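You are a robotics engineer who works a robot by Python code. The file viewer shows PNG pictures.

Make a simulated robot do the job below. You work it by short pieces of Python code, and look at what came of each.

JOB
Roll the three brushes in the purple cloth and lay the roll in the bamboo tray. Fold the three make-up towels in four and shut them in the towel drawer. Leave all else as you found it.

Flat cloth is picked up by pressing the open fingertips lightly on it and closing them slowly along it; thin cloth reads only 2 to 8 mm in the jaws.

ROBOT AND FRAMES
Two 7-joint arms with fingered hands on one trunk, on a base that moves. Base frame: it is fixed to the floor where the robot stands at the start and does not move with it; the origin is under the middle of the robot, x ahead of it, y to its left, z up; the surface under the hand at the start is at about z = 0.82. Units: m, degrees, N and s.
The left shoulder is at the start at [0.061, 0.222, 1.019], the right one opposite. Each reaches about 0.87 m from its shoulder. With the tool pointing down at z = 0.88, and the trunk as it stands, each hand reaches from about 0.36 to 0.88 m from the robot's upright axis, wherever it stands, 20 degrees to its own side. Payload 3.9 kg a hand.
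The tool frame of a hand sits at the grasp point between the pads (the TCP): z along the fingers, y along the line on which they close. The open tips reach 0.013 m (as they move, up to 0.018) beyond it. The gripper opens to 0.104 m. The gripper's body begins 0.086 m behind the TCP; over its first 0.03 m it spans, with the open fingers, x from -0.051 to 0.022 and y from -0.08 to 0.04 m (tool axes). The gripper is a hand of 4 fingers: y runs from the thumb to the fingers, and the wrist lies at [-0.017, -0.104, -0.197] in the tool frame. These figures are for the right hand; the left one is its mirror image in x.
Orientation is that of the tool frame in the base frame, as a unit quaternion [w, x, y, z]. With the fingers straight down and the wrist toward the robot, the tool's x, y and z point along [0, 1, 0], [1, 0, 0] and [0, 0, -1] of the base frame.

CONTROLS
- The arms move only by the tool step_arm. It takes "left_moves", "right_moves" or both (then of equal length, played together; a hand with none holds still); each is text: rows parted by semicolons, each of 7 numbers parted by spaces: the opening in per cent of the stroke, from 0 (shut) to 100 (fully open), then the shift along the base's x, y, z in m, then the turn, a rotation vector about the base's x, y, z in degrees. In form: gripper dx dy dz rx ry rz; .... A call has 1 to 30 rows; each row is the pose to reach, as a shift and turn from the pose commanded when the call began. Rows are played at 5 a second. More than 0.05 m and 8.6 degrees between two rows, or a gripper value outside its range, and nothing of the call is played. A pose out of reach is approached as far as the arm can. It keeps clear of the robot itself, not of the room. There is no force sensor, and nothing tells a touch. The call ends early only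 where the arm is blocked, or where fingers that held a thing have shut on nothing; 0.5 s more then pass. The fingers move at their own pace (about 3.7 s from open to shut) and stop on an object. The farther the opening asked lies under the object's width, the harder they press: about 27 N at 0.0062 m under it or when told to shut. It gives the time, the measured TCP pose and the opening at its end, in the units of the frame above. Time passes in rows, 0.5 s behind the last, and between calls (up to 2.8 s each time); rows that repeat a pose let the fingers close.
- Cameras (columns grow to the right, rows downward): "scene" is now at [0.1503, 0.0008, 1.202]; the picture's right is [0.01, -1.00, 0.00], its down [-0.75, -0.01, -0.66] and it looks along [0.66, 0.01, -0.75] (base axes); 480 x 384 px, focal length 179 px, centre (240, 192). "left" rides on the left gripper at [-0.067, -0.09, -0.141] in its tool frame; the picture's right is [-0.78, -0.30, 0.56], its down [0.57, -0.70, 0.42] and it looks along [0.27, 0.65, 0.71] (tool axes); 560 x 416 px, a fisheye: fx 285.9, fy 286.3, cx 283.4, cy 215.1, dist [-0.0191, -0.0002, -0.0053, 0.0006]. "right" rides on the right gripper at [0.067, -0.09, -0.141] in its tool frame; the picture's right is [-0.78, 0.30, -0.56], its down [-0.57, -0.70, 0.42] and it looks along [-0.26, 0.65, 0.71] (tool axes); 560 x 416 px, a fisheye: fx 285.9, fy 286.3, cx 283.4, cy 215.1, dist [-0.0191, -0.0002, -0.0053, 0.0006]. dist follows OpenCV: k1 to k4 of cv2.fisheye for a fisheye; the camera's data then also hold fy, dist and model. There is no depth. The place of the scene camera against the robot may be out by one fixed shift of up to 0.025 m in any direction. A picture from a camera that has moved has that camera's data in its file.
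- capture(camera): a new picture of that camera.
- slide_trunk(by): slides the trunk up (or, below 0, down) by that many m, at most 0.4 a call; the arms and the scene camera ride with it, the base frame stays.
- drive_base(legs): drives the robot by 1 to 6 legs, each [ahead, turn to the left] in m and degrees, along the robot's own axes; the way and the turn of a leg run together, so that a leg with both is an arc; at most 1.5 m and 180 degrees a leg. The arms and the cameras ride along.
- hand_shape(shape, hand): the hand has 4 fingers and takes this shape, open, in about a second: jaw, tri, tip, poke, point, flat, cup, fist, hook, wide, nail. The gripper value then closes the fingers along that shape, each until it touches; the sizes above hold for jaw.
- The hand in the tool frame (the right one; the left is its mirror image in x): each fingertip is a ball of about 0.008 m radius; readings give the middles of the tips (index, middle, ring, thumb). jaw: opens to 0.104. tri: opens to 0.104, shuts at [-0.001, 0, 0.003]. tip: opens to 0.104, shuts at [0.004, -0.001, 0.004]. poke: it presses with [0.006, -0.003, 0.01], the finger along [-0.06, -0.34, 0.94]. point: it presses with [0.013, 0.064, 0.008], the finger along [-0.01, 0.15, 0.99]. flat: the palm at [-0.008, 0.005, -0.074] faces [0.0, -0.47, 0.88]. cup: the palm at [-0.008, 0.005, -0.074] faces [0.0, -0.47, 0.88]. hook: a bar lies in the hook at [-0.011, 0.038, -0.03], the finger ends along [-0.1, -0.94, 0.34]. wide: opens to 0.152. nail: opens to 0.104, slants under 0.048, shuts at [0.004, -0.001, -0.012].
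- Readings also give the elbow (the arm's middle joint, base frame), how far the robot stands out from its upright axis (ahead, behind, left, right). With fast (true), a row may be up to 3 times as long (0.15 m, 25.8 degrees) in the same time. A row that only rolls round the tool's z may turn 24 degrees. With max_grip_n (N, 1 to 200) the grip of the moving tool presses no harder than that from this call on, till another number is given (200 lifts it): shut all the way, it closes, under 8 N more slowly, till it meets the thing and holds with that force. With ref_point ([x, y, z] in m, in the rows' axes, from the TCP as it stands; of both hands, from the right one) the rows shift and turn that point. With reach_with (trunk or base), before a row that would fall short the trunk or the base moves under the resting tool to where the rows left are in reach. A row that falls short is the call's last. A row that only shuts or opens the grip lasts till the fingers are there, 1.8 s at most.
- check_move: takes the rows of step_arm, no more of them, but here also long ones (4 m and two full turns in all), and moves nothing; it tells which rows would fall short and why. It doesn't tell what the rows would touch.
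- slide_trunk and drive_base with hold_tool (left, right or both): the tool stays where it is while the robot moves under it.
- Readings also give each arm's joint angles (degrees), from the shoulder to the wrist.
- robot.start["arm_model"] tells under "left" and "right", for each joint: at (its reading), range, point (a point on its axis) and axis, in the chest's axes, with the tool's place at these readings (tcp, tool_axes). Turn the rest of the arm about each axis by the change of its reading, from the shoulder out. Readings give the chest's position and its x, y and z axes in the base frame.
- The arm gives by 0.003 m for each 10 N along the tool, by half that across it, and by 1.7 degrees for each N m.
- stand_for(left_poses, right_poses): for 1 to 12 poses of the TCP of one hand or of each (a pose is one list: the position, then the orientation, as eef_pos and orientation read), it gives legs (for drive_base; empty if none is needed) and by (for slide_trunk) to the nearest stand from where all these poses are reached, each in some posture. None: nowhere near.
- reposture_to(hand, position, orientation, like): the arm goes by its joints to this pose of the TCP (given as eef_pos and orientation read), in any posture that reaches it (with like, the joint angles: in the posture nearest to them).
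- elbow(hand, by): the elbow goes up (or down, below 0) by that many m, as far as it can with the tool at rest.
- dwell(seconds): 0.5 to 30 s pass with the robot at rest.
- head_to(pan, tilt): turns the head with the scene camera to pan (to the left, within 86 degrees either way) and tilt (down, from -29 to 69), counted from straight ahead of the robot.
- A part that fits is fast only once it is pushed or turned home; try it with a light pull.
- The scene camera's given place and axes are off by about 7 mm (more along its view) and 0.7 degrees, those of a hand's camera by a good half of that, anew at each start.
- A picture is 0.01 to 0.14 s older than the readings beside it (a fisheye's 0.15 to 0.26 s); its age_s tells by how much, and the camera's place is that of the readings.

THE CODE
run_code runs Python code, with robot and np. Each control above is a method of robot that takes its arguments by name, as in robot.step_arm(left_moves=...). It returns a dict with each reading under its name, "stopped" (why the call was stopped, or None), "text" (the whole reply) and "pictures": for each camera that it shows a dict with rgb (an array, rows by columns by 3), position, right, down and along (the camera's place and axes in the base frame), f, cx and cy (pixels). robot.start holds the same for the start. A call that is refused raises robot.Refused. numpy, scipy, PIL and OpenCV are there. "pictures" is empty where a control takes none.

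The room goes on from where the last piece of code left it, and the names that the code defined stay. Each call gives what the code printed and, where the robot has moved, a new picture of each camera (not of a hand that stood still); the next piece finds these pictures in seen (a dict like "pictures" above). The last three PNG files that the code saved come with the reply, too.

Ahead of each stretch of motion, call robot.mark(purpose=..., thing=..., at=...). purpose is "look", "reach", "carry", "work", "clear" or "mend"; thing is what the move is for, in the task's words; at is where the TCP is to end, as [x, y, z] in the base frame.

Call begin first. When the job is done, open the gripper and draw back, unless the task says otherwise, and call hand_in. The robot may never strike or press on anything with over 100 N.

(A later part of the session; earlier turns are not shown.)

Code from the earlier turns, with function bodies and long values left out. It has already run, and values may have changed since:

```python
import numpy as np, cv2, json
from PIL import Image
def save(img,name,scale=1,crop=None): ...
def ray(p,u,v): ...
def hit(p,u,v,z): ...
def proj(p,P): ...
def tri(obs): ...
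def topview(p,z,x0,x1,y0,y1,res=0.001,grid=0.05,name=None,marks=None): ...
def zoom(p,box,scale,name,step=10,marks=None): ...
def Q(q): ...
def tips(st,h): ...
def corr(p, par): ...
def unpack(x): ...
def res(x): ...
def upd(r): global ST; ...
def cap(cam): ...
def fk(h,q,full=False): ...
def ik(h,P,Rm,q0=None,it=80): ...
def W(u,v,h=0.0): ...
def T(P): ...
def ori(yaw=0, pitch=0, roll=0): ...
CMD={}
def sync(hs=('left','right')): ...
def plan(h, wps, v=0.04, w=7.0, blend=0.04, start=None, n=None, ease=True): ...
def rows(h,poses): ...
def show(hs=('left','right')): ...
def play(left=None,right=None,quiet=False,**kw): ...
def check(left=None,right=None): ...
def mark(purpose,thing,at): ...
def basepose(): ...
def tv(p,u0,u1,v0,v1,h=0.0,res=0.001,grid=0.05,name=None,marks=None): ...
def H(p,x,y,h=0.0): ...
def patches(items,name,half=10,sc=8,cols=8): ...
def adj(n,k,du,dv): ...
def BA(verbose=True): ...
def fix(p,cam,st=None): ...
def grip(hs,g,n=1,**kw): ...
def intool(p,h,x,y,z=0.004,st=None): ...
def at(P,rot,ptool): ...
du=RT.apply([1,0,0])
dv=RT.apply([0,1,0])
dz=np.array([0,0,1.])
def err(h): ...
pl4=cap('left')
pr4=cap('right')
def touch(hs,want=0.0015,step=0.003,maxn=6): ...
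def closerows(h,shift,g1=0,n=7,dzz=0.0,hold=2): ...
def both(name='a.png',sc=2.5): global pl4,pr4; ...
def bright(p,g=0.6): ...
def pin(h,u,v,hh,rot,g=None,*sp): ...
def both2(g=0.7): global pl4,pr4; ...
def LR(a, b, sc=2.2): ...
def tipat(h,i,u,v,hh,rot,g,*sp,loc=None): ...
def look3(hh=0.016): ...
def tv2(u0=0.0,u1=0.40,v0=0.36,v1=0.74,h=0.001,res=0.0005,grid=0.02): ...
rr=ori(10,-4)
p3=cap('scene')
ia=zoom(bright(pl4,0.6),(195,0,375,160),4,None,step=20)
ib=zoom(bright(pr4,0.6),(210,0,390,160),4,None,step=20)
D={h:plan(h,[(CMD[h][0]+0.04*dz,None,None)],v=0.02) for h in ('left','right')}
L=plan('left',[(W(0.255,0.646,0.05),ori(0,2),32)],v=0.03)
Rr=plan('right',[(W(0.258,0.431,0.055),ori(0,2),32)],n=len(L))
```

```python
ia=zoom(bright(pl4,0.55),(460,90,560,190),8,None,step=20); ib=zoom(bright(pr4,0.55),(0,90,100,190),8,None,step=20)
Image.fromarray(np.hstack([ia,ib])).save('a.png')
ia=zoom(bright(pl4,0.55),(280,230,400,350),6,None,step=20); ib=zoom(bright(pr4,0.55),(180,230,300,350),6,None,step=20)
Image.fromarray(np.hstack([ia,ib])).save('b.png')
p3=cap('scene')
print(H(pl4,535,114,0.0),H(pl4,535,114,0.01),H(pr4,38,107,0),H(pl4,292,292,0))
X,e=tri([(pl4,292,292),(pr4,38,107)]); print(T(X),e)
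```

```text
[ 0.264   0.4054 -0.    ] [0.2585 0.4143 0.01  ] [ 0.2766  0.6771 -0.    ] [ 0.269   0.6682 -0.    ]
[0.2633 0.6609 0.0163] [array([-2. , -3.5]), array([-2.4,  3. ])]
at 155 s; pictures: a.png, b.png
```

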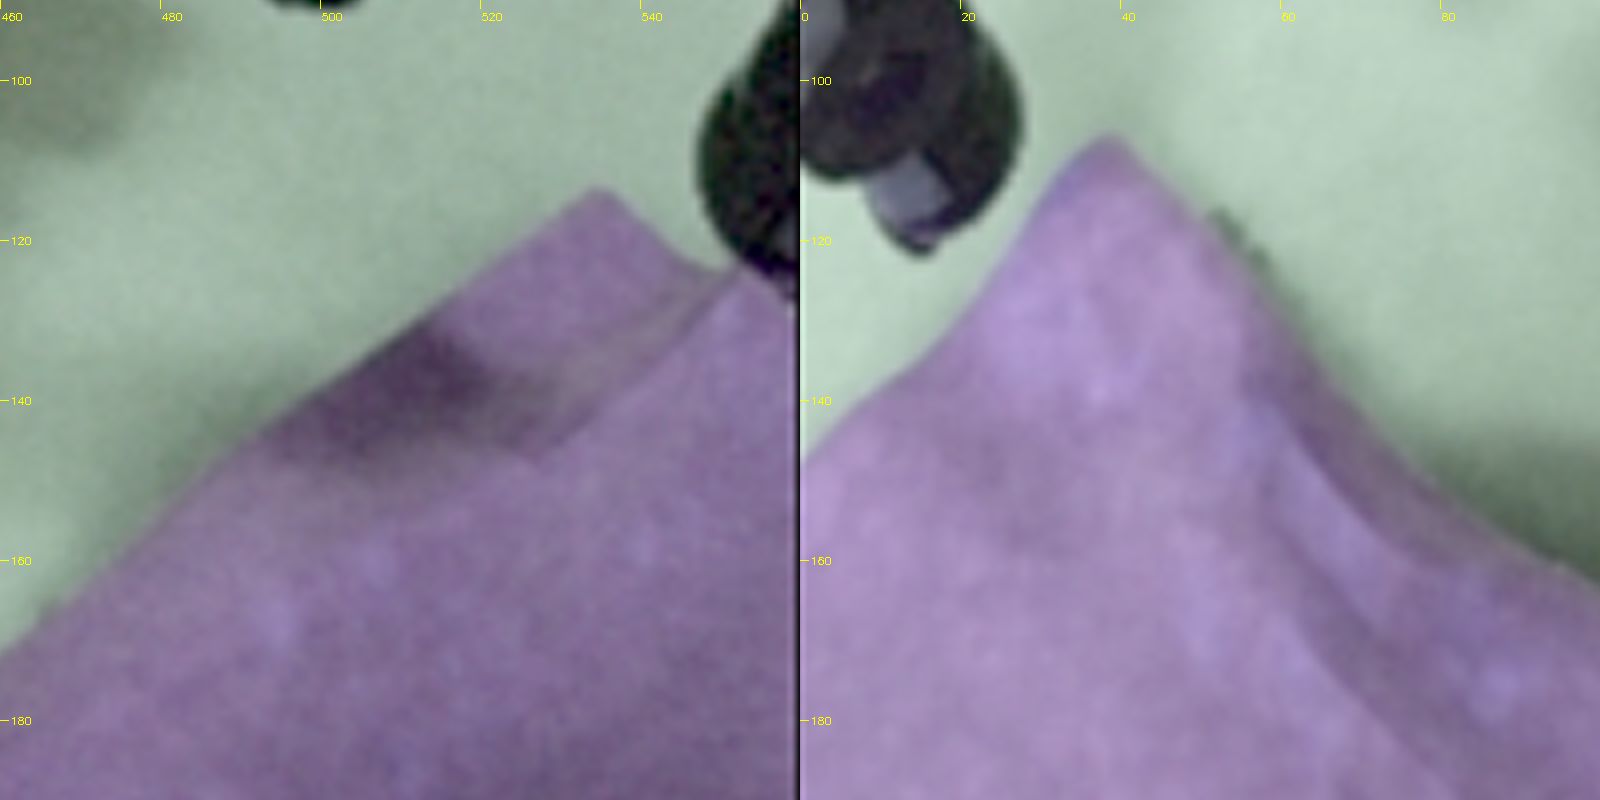

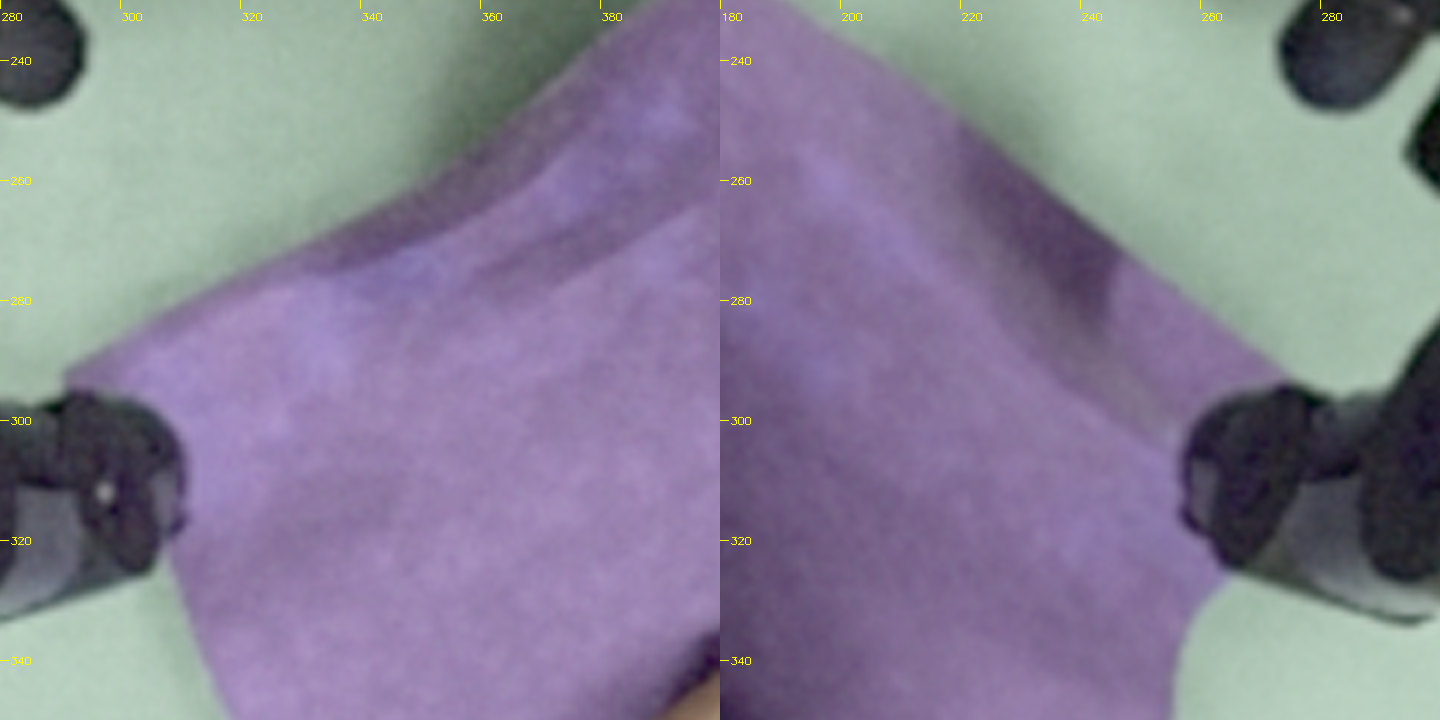

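```python
mark('mend','tucked rim of the purple cloth',W(0.2335,0.428,0.017))
L=plan('left',[(W(0.258,0.646,0.035),ori(0,1),32),(W(0.258,0.646,0.0158),ori(0,1),32,0.008)],v=0.015)
Rr=plan('right',[(W(0.2335,0.428,0.04),ori(0,1),34),(W(0.2335,0.428,0.0155),ori(0,1),34,0.008)],v=0.015)
play(left=L,right=Rr)
play(left=closerows('left',-0.006,n=8),right=closerows('right',0.009,g1=52,n=6),max_grip_n=20)
both2(); tv2(0.12,0.34,0.38,0.70,h=0.002,res=0.0004)
```

```text
left uvh [0.2583 0.6452 0.0168] err mm [ 0.3 -0.8  1. ] deg 0.3 gap 0.0332 q [14.7, 12.0, -25.7, 98.3, -2.9, -72.9, 33.2] elbow [-0.163  0.787  0.128]
    tips [[-0.0093, 0.0233, 0.0039], [0.0114, 0.0236, 0.0046], [0.032, 0.0239, -0.0001], [0.0002, -0.026, 0.003]]  tip h mm [13.4 12.7 17.5 13.3]
right uvh [0.2328 0.4283 0.0177] err mm [-0.7  0.3  2.2] deg 0.3 gap 0.0355 q [19.8, 23.4, -40.9, 102.4, 2.7, -74.7, 49.6] elbow [-0.15   0.208  0.149]
    tips [[0.0091, 0.0253, 0.0035], [-0.0108, 0.0246, 0.004], [-0.032, 0.0263, -0.0004], [0.0, -0.0271, 0.0024]]  tip h mm [14.5 14.  18.4 15. ]
t 156.2 chest [-0.341  0.523  0.397] 1.2164
left uvh [0.2523 0.6457 0.0162] err mm [ 0.3 -0.3  0.4] deg 0.3 gap 0.0036 q [13.5, 12.2, -25.9, 99.7, -3.3, -73.2, 33.3] elbow [-0.169  0.788  0.126]
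    tips [[-0.0068, 0.0072, 0.0027], [0.0103, 0.0067, 0.0021], [0.0305, 0.0038, 0.0004], [0.001, -0.0046, 0.0008]]  tip h mm [13.6 14.3 16.  15.3]
right uvh [0.2422 0.4284 0.0172] err mm [-0.3  0.4  1.7] deg 0.1 gap 0.03 q [21.1, 22.9, -40.7, 100.5, 3.3, -74.0, 49.3] elbow [-0.143  0.211  0.151]
    tips [[0.009, 0.0211, 0.0026], [-0.0109, 0.0236, 0.003], [-0.0308, 0.0178, 0.0006], [0.0011, -0.0191, 0.0022]]  tip h mm [14.9 14.6 16.9 14.7]
t 159.1 chest [-0.341  0.523  0.397] 1.2163
at 161 s; pictures: scene, right, left, a.png, t0.png
```

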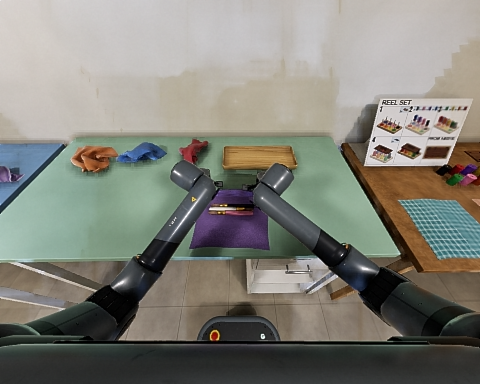

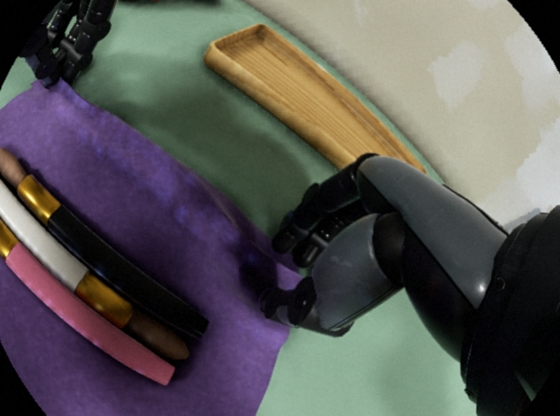

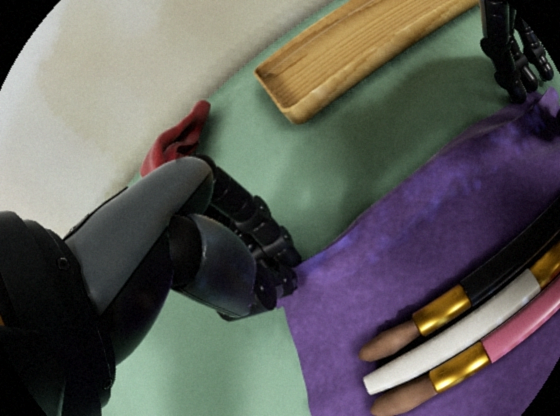

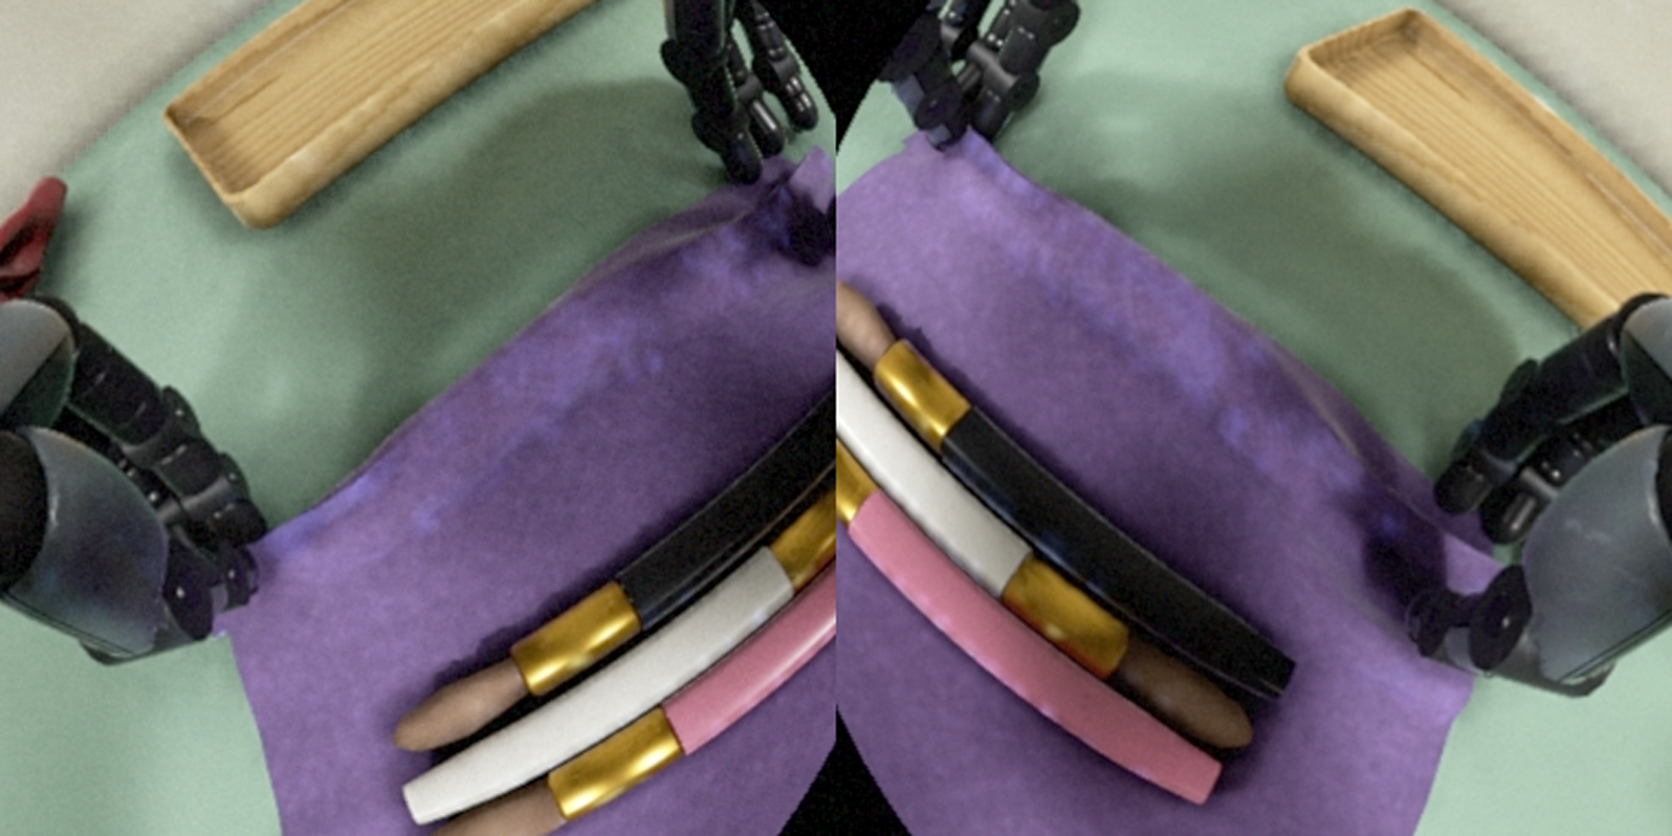

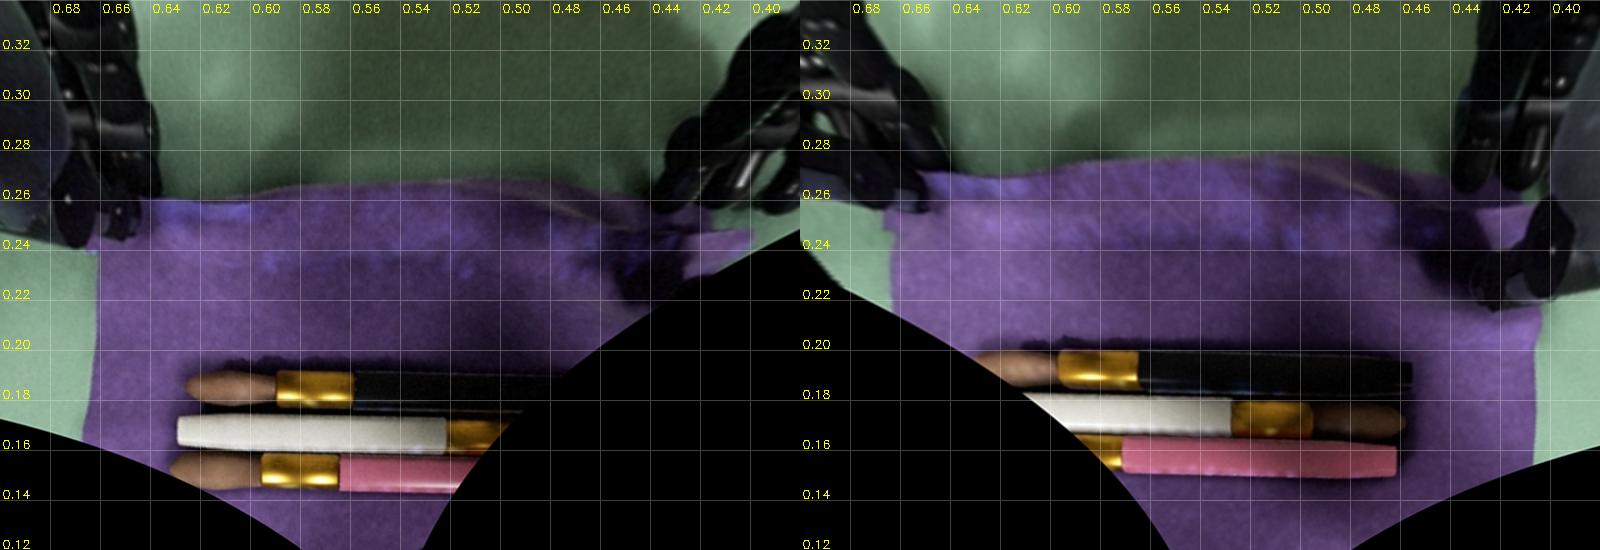

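```python
mark('mend','tucked rim of the purple cloth',W(0.245,0.646,0.017))
L=plan('left',[(W(0.244,0.647,0.038),None,0),(W(0.218,0.648,0.032),None,0),(W(0.204,0.648,0.020),None,0),(W(0.225,0.648,0.0175),None,0),(W(0.240,0.648,0.017),None,0)],v=0.008)
p,r_,g=CMD['right']
Rr=plan('right',[(p+0.012*dz,None,40),(W(0.229,0.43,0.032),ori(0,-4),40)],v=0.008)
play(left=L,right=Rr)
both2(); tv2(0.12,0.34,0.38,0.70,h=0.002,res=0.0004)
```

```text
left uvh [0.2409 0.6476 0.017 ] err mm [ 0.9 -0.4 -0. ] deg 0.2 gap 0.0015 q [11.5, 12.2, -25.9, 102.3, -3.9, -74.0, 32.9] elbow [-0.179  0.789  0.123]
    tips [[-0.0068, 0.0072, 0.0027], [0.0113, 0.0077, 0.0032], [0.0307, 0.0019, -0.0003], [0.0009, -0.0038, 0.0016]]  tip h mm [14.4 14.  17.4 15.3]
right uvh [0.2286 0.4302 0.0324] err mm [-0.4  0.2  0.4] deg 0.2 gap 0.042 q [22.3, 22.4, -39.1, 103.2, 7.9, -81.2, 47.3] elbow [-0.136  0.214  0.154]
    tips [[0.0097, 0.0297, 0.0037], [-0.0114, 0.0293, 0.0036], [-0.0318, 0.0294, 0.0003], [0.0003, -0.0299, 0.0033]]  tip h mm [26.7 26.8 30.1 31.1]
t 164.6 chest [-0.341  0.523  0.397] 1.2163
at 166 s; pictures: scene, right, left, a.png, t0.png
```

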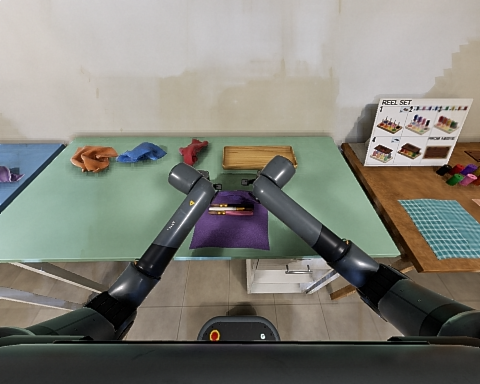

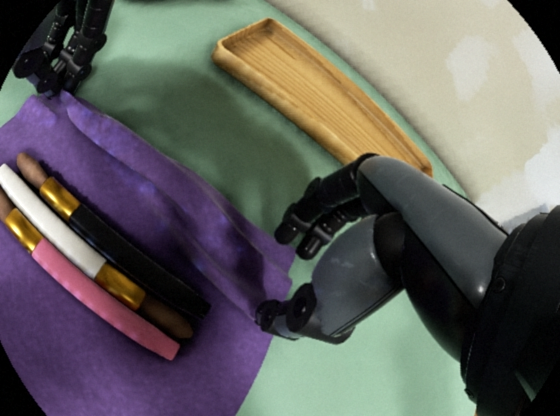

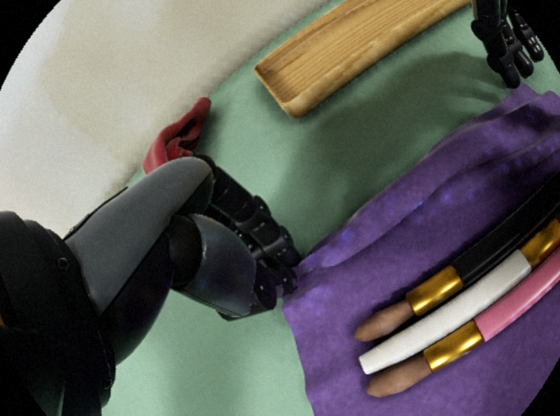

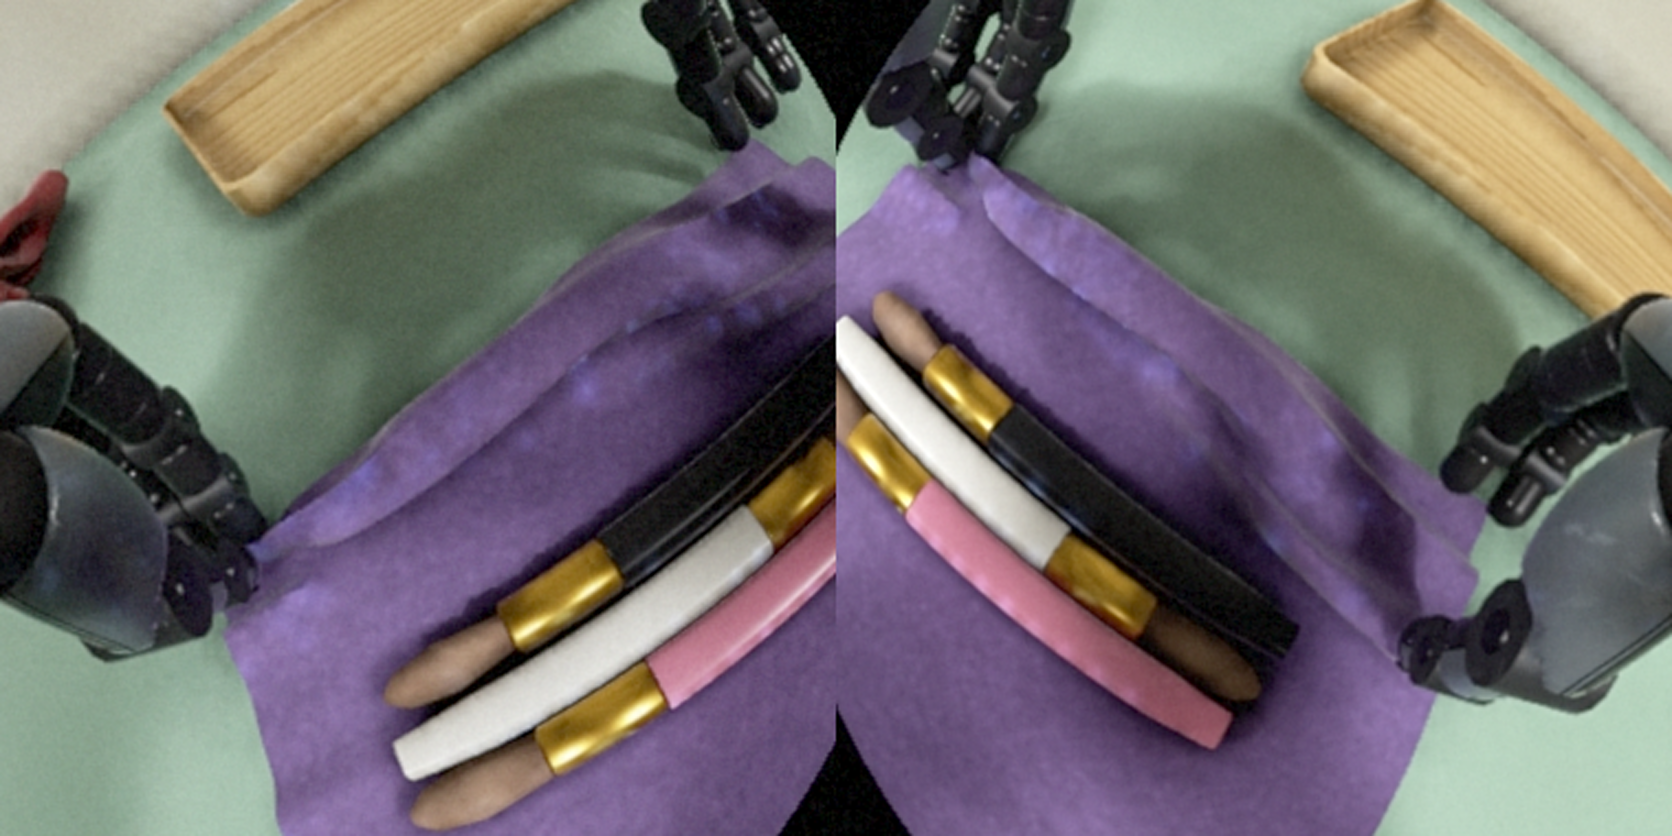

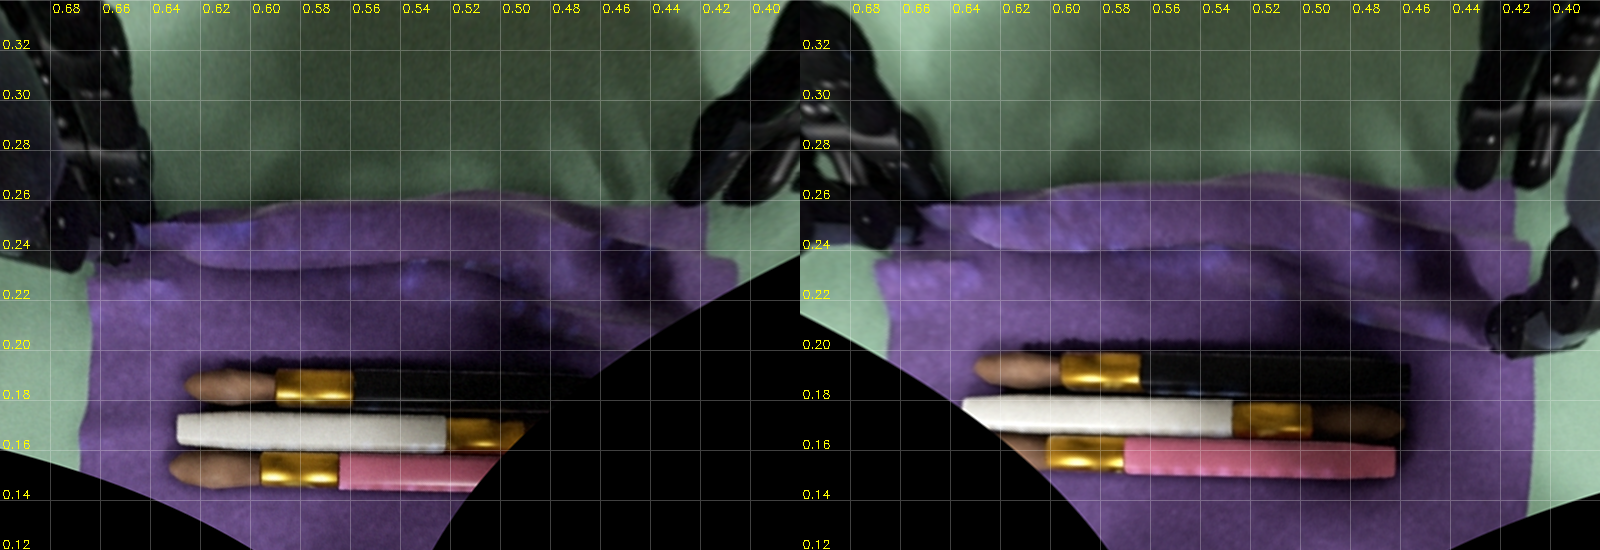

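```python
mark('mend','rim of the purple cloth',W(0.26,0.428,0.018))
Rr=plan('right',[(W(0.2275,0.432,0.0172),None,40,0.008),(W(0.2285,0.432,0.0168),None,40,0.002),(W(0.262,0.428,0.0172),None,40,0.007)])
play(right=Rr)
both2(); tv2(0.12,0.34,0.38,0.70,h=0.002,res=0.0004)
```

```text
right uvh [0.2613 0.4294 0.02  ] err mm [-0.7  1.4  2.8] deg 0.6 gap 0.0416 q [26.2, 20.7, -38.6, 94.7, 9.3, -76.6, 46.1] elbow [-0.118  0.224  0.161]
    tips [[0.0097, 0.0297, 0.0037], [-0.0109, 0.0282, 0.0038], [-0.0318, 0.0294, 0.0003], [0.0003, -0.0299, 0.0033]]  tip h mm [14.5 14.4 17.7 18.5]
t 169.2 chest [-0.341  0.524  0.397] 1.2165
at 171 s; pictures: scene, right, a.png, t0.png
```

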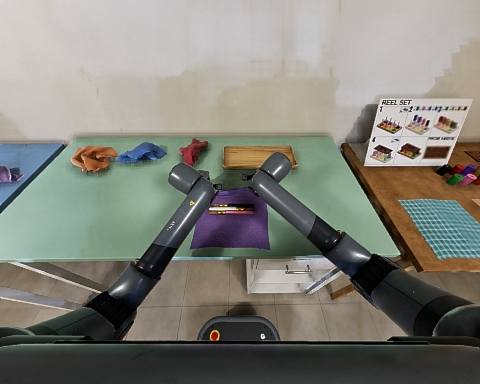

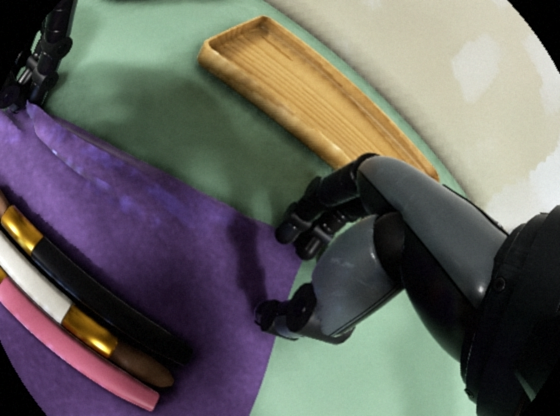

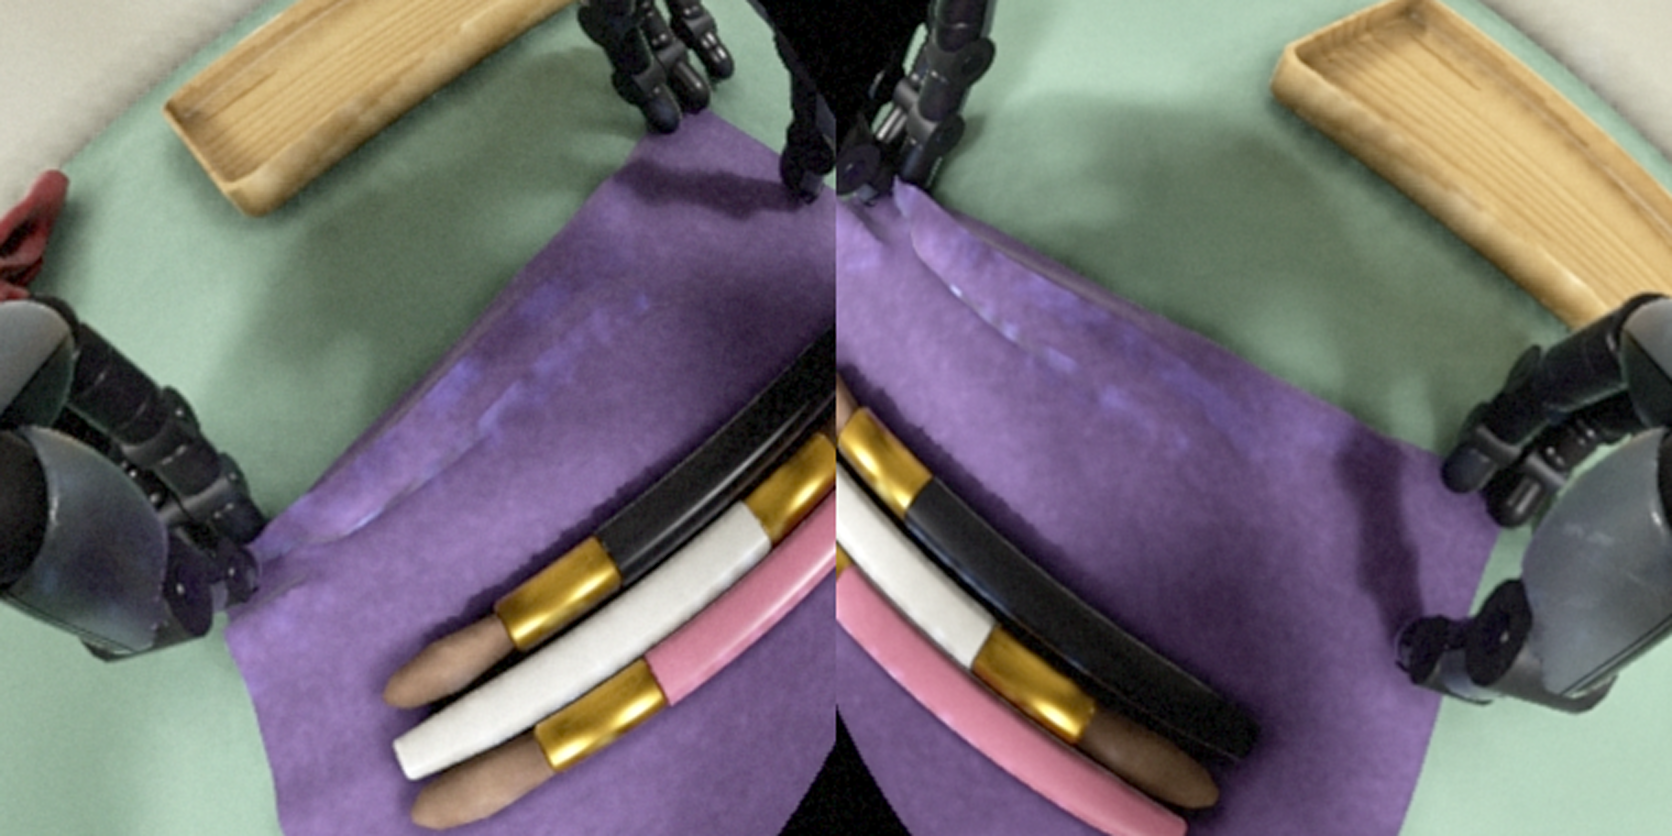

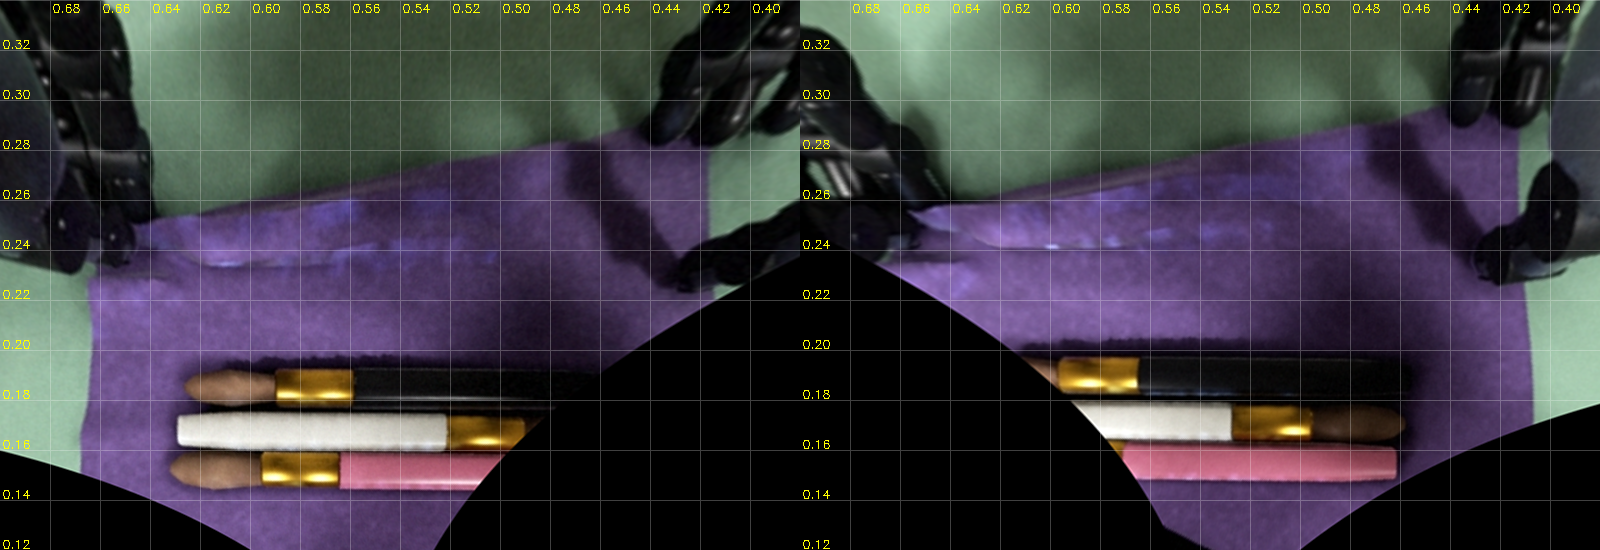

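```python
mark('mend','rim of the purple cloth',W(0.27,0.68,0.05))
p,r_,g=CMD['left']
L=[(p+0.002*du,r_,12),(p+0.004*du,r_,22),(p+0.006*du+0.002*dz,r_,30)]
L+=plan('left',[(W(0.25,0.65,0.045),None,35,0.012),(W(0.29,0.68,0.055),ori(-50,0),35)],start=L[-1],v=0.02)
play(left=L)
both2(); tv2(0.12,0.34,0.38,0.70,h=0.002,res=0.0004)
```

```text
left uvh [0.29   0.6798 0.0559] err mm [ 0.  -0.2  0.9] deg 0.1 gap 0.0367 q [27.6, 27.2, -17.6, 92.0, 49.7, -74.1, -22.9] elbow [-0.099  0.852  0.182]
    tips [[-0.0091, 0.0259, 0.0038], [0.0109, 0.0261, 0.0045], [0.0315, 0.0261, 0.0001], [-0.0011, -0.0272, 0.0025]]  tip h mm [52.1 51.4 55.9 53.4]
t 174.7 chest [-0.341  0.524  0.397] 1.2165
at 175 s; pictures: scene, left, a.png, t0.png
```

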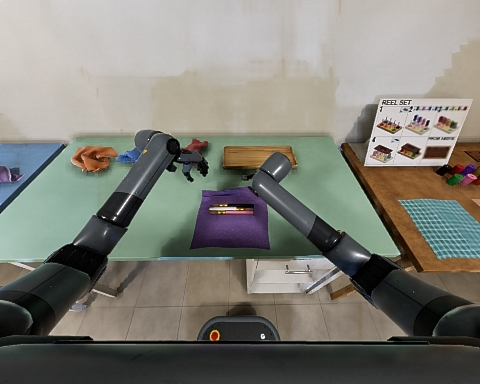

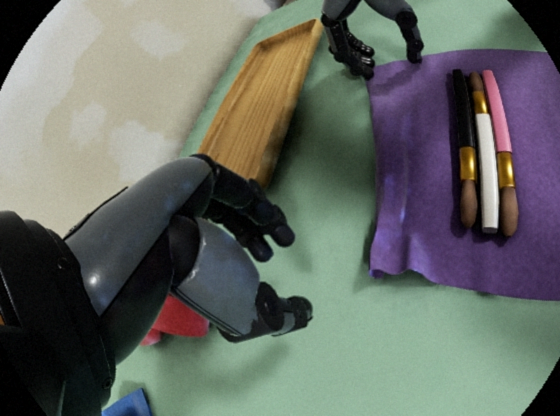

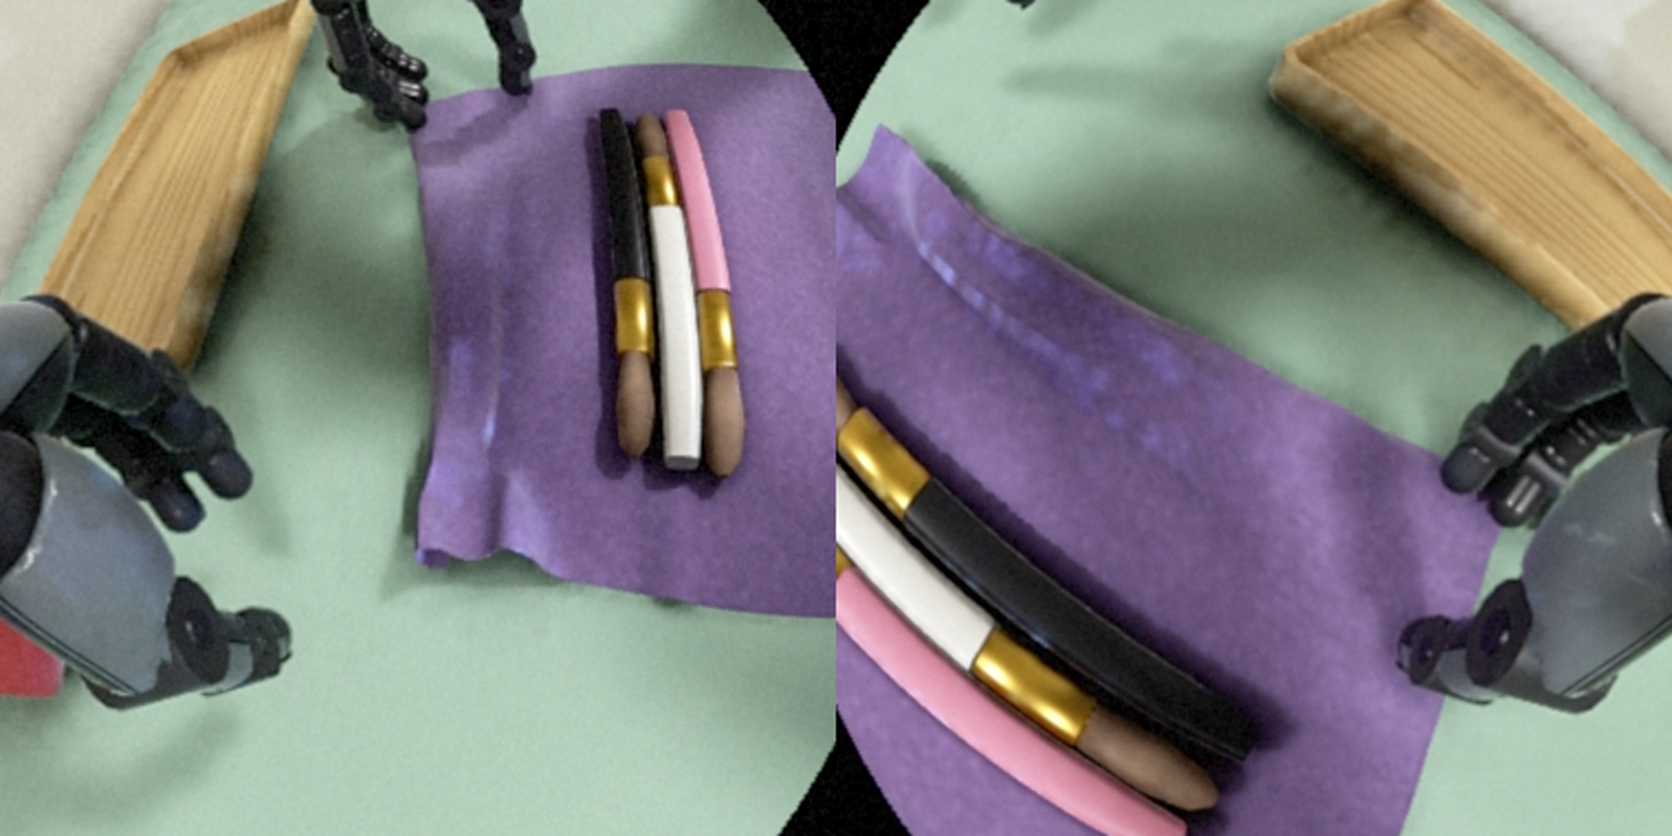

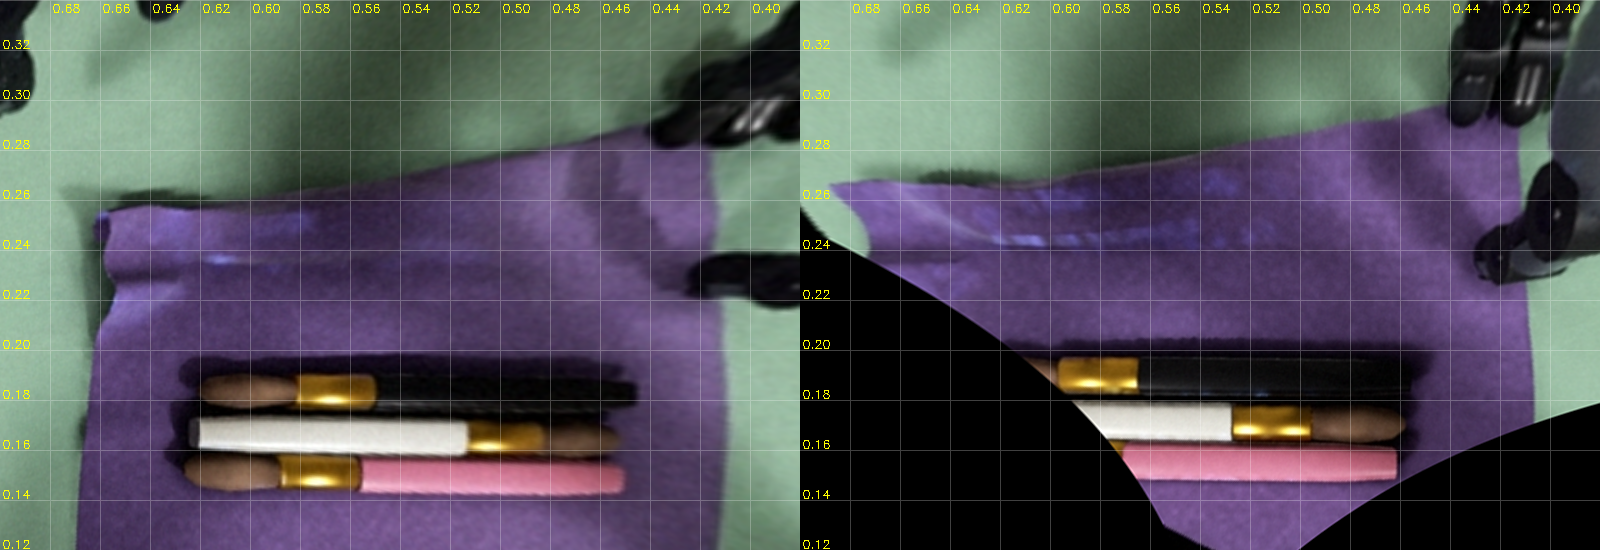

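```python
mark('mend','rim of the purple cloth',W(0.28,0.57,0.015))
rr=ori(-50,-4,3)
L=plan('left',[tipat('left',0,0.272,0.532,0.035,rr,35,0.025),tipat('left',0,0.268,0.532,0.0085,rr,35,0.008)])
check(left=L); play(left=L)
p=CMD['left'][0]
play(left=plan('left',[(p+0.030*du+0.006*dv,None,None)],v=0.007))
both2(); tv2(0.12,0.34,0.38,0.70,h=0.002,res=0.0004)
```

```text
check: every row is in reach
left fingertips at the last pose, as now bent (base frame): [[0.736, 0.305, 0.828], [0.753, 0.315, 0.829], [0.771, 0.325, 0.834], [0.717, 0.355, 0.833]]
left uvh [0.2582 0.5567 0.0154] err mm [-0.1 -0.6  0.8] deg 0.1 gap 0.0367 q [28.4, 17.2, -32.6, 91.2, 32.4, -70.9, -9.0] elbow [-0.097  0.798  0.164]
    tips [[-0.0091, 0.0259, 0.0038], [0.0109, 0.0261, 0.0045], [0.0315, 0.0261, 0.0001], [-0.0011, -0.0272, 0.0025]]  tip h mm [ 9.3  9.7 15.2 14.8]
t 177.2 chest [-0.341  0.524  0.398] 1.2166
left uvh [0.2883 0.5629 0.0149] err mm [ 0.  -0.3  0.3] deg 0.1 gap 0.0367 q [33.2, 16.6, -31.5, 83.7, 35.4, -69.1, -11.9] elbow [-0.076  0.791  0.177]
    tips [[-0.0091, 0.0259, 0.0038], [0.0109, 0.0261, 0.0045], [0.0315, 0.0261, 0.0001], [-0.0011, -0.0272, 0.0025]]  tip h mm [ 8.8  9.2 14.7 14.3]
t 179.0 chest [-0.341  0.524  0.397] 1.2165
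at 179 s; pictures: scene, left, a.png, t0.png
```

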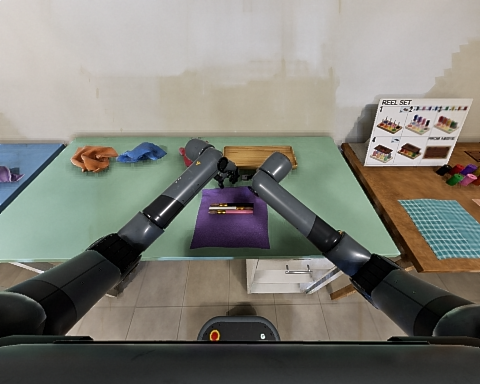

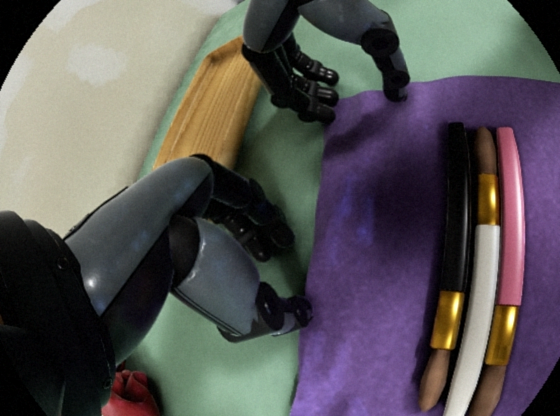

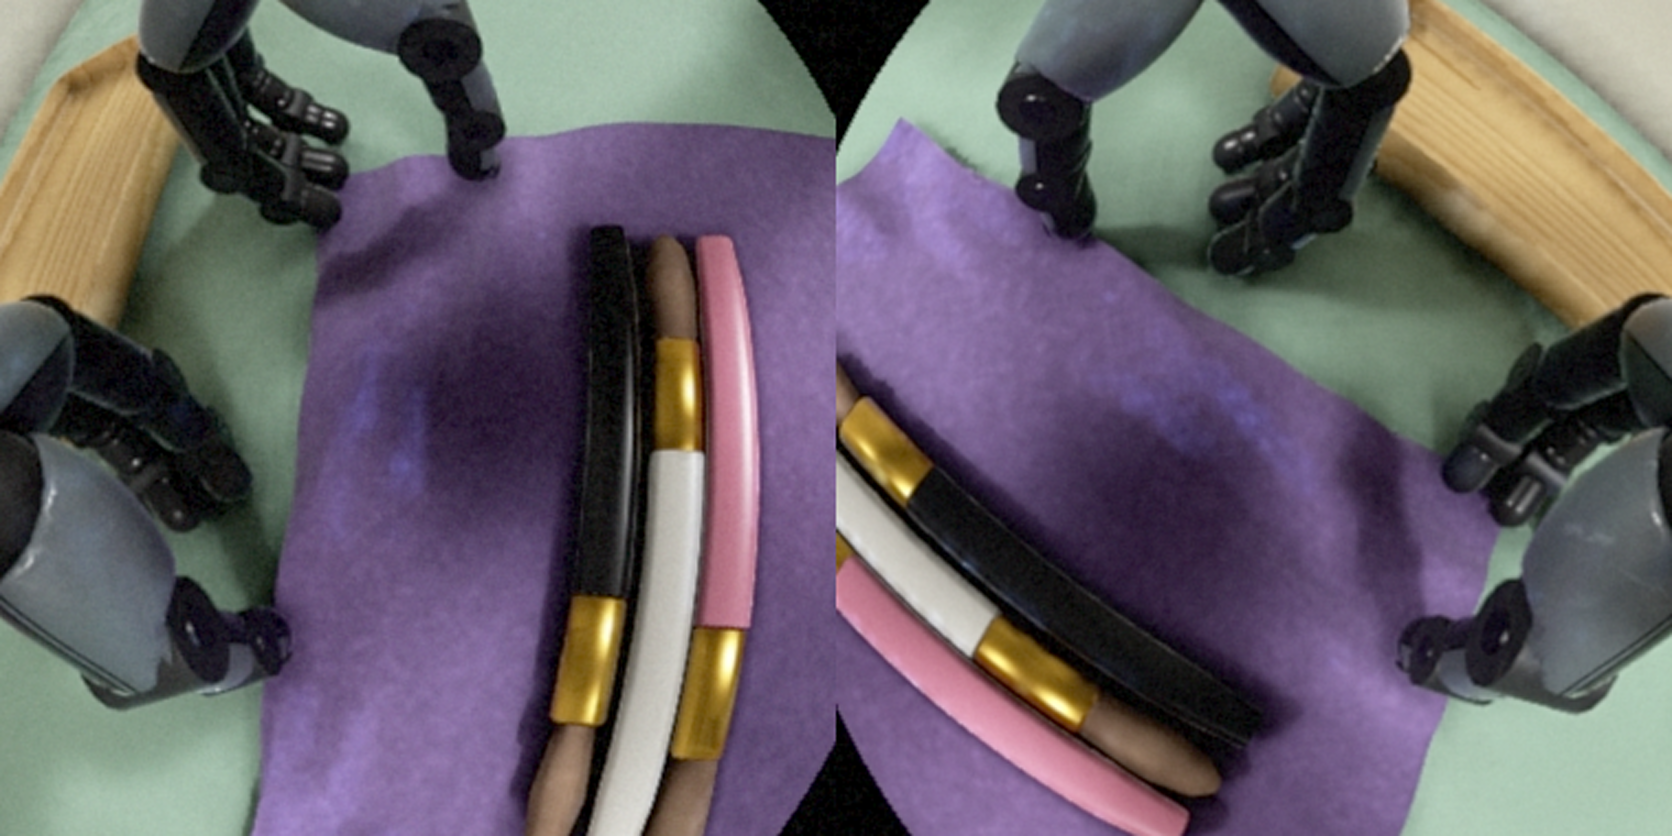

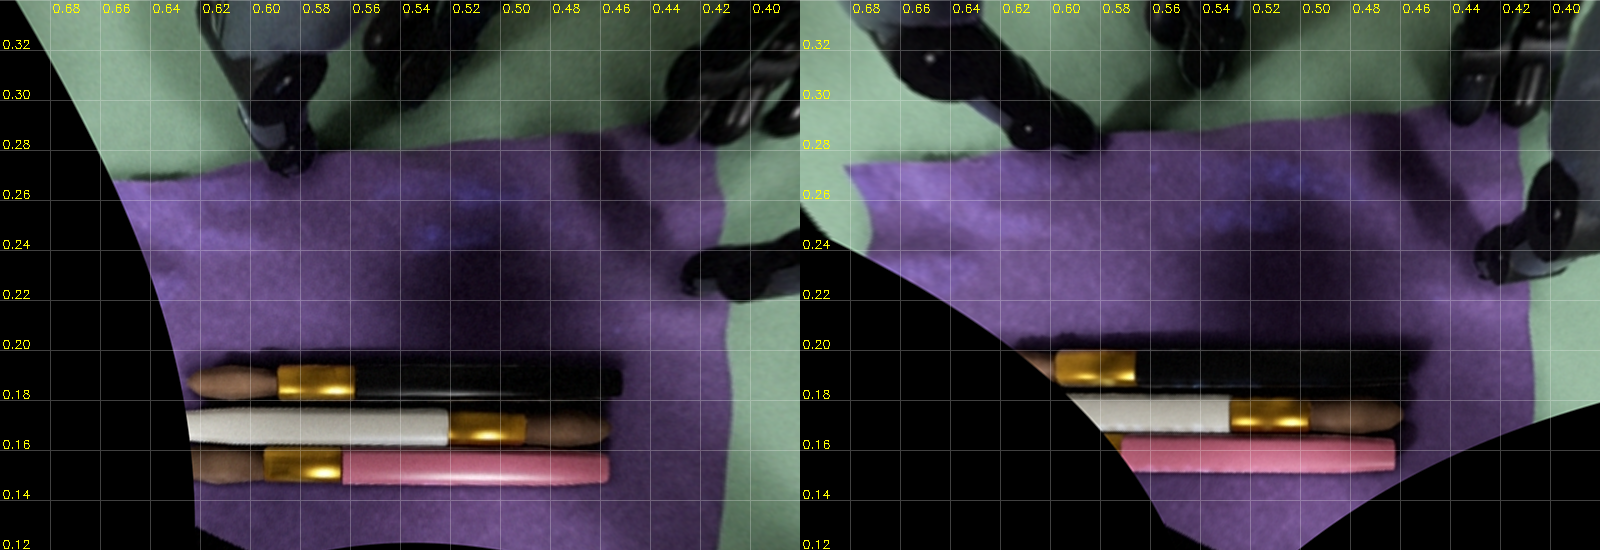

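```python
mark('work','three brushes',W(0.171,0.547,0.016))
p=CMD['left'][0]
L=plan('left',[(p+0.03*dz,None,45,0.015),(W(0.171,0.547,0.05),ori(-1,0),62),(W(0.171,0.547,0.032),None,62,0.012)],v=0.03)
Rr=plan('right',[(CMD['right'][0]+0.025*dz,None,35,0.015),(W(0.27,0.36,0.06),ori(35,2),25)],v=0.03)
check(left=L,right=Rr); play(left=L,right=Rr)
both2(); tv2(0.10,0.32,0.38,0.70,h=0.009,res=0.0004)
```

```text
check: every row is in reach
left fingertips at the last pose, as now bent (base frame): [[0.666, 0.322, 0.847], [0.67, 0.341, 0.847], [0.674, 0.362, 0.851], [0.616, 0.34, 0.848]]
right fingertips at the last pose, as now bent (base frame): [[0.731, 0.156, 0.876], [0.738, 0.138, 0.876], [0.748, 0.119, 0.88], [0.681, 0.123, 0.875]]
left uvh [0.1713 0.5463 0.0319] err mm [ 0.3 -0.7 -0.1] deg 0.1 gap 0.063 q [12.2, 12.4, -43.4, 109.1, -10.3, -83.8, 48.3] elbow [-0.181  0.783  0.122]
    tips [[-0.0104, 0.0401, 0.0038], [0.0111, 0.0388, 0.0038], [0.0336, 0.0395, -0.0003], [-0.0001, -0.0419, 0.0037]]  tip h mm [28.1 28.2 32.3 28.1]
right uvh [0.2693 0.3606 0.0608] err mm [-0.7  0.6  0.8] deg 0.3 gap 0.0258 q [25.1, 38.6, -29.5, 102.5, 44.8, -63.3, 3.8] elbow [-0.128  0.14   0.199]
    tips [[0.0082, 0.0208, 0.0046], [-0.0112, 0.0208, 0.0036], [-0.0307, 0.021, 0.0], [-0.0006, -0.0211, 0.0029]]  tip h mm [56.9 57.8 61.4 57.2]
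t 182.0 chest [-0.341  0.523  0.397] 1.2164
at 182 s; pictures: scene, right, left, a.png, t0.png
```

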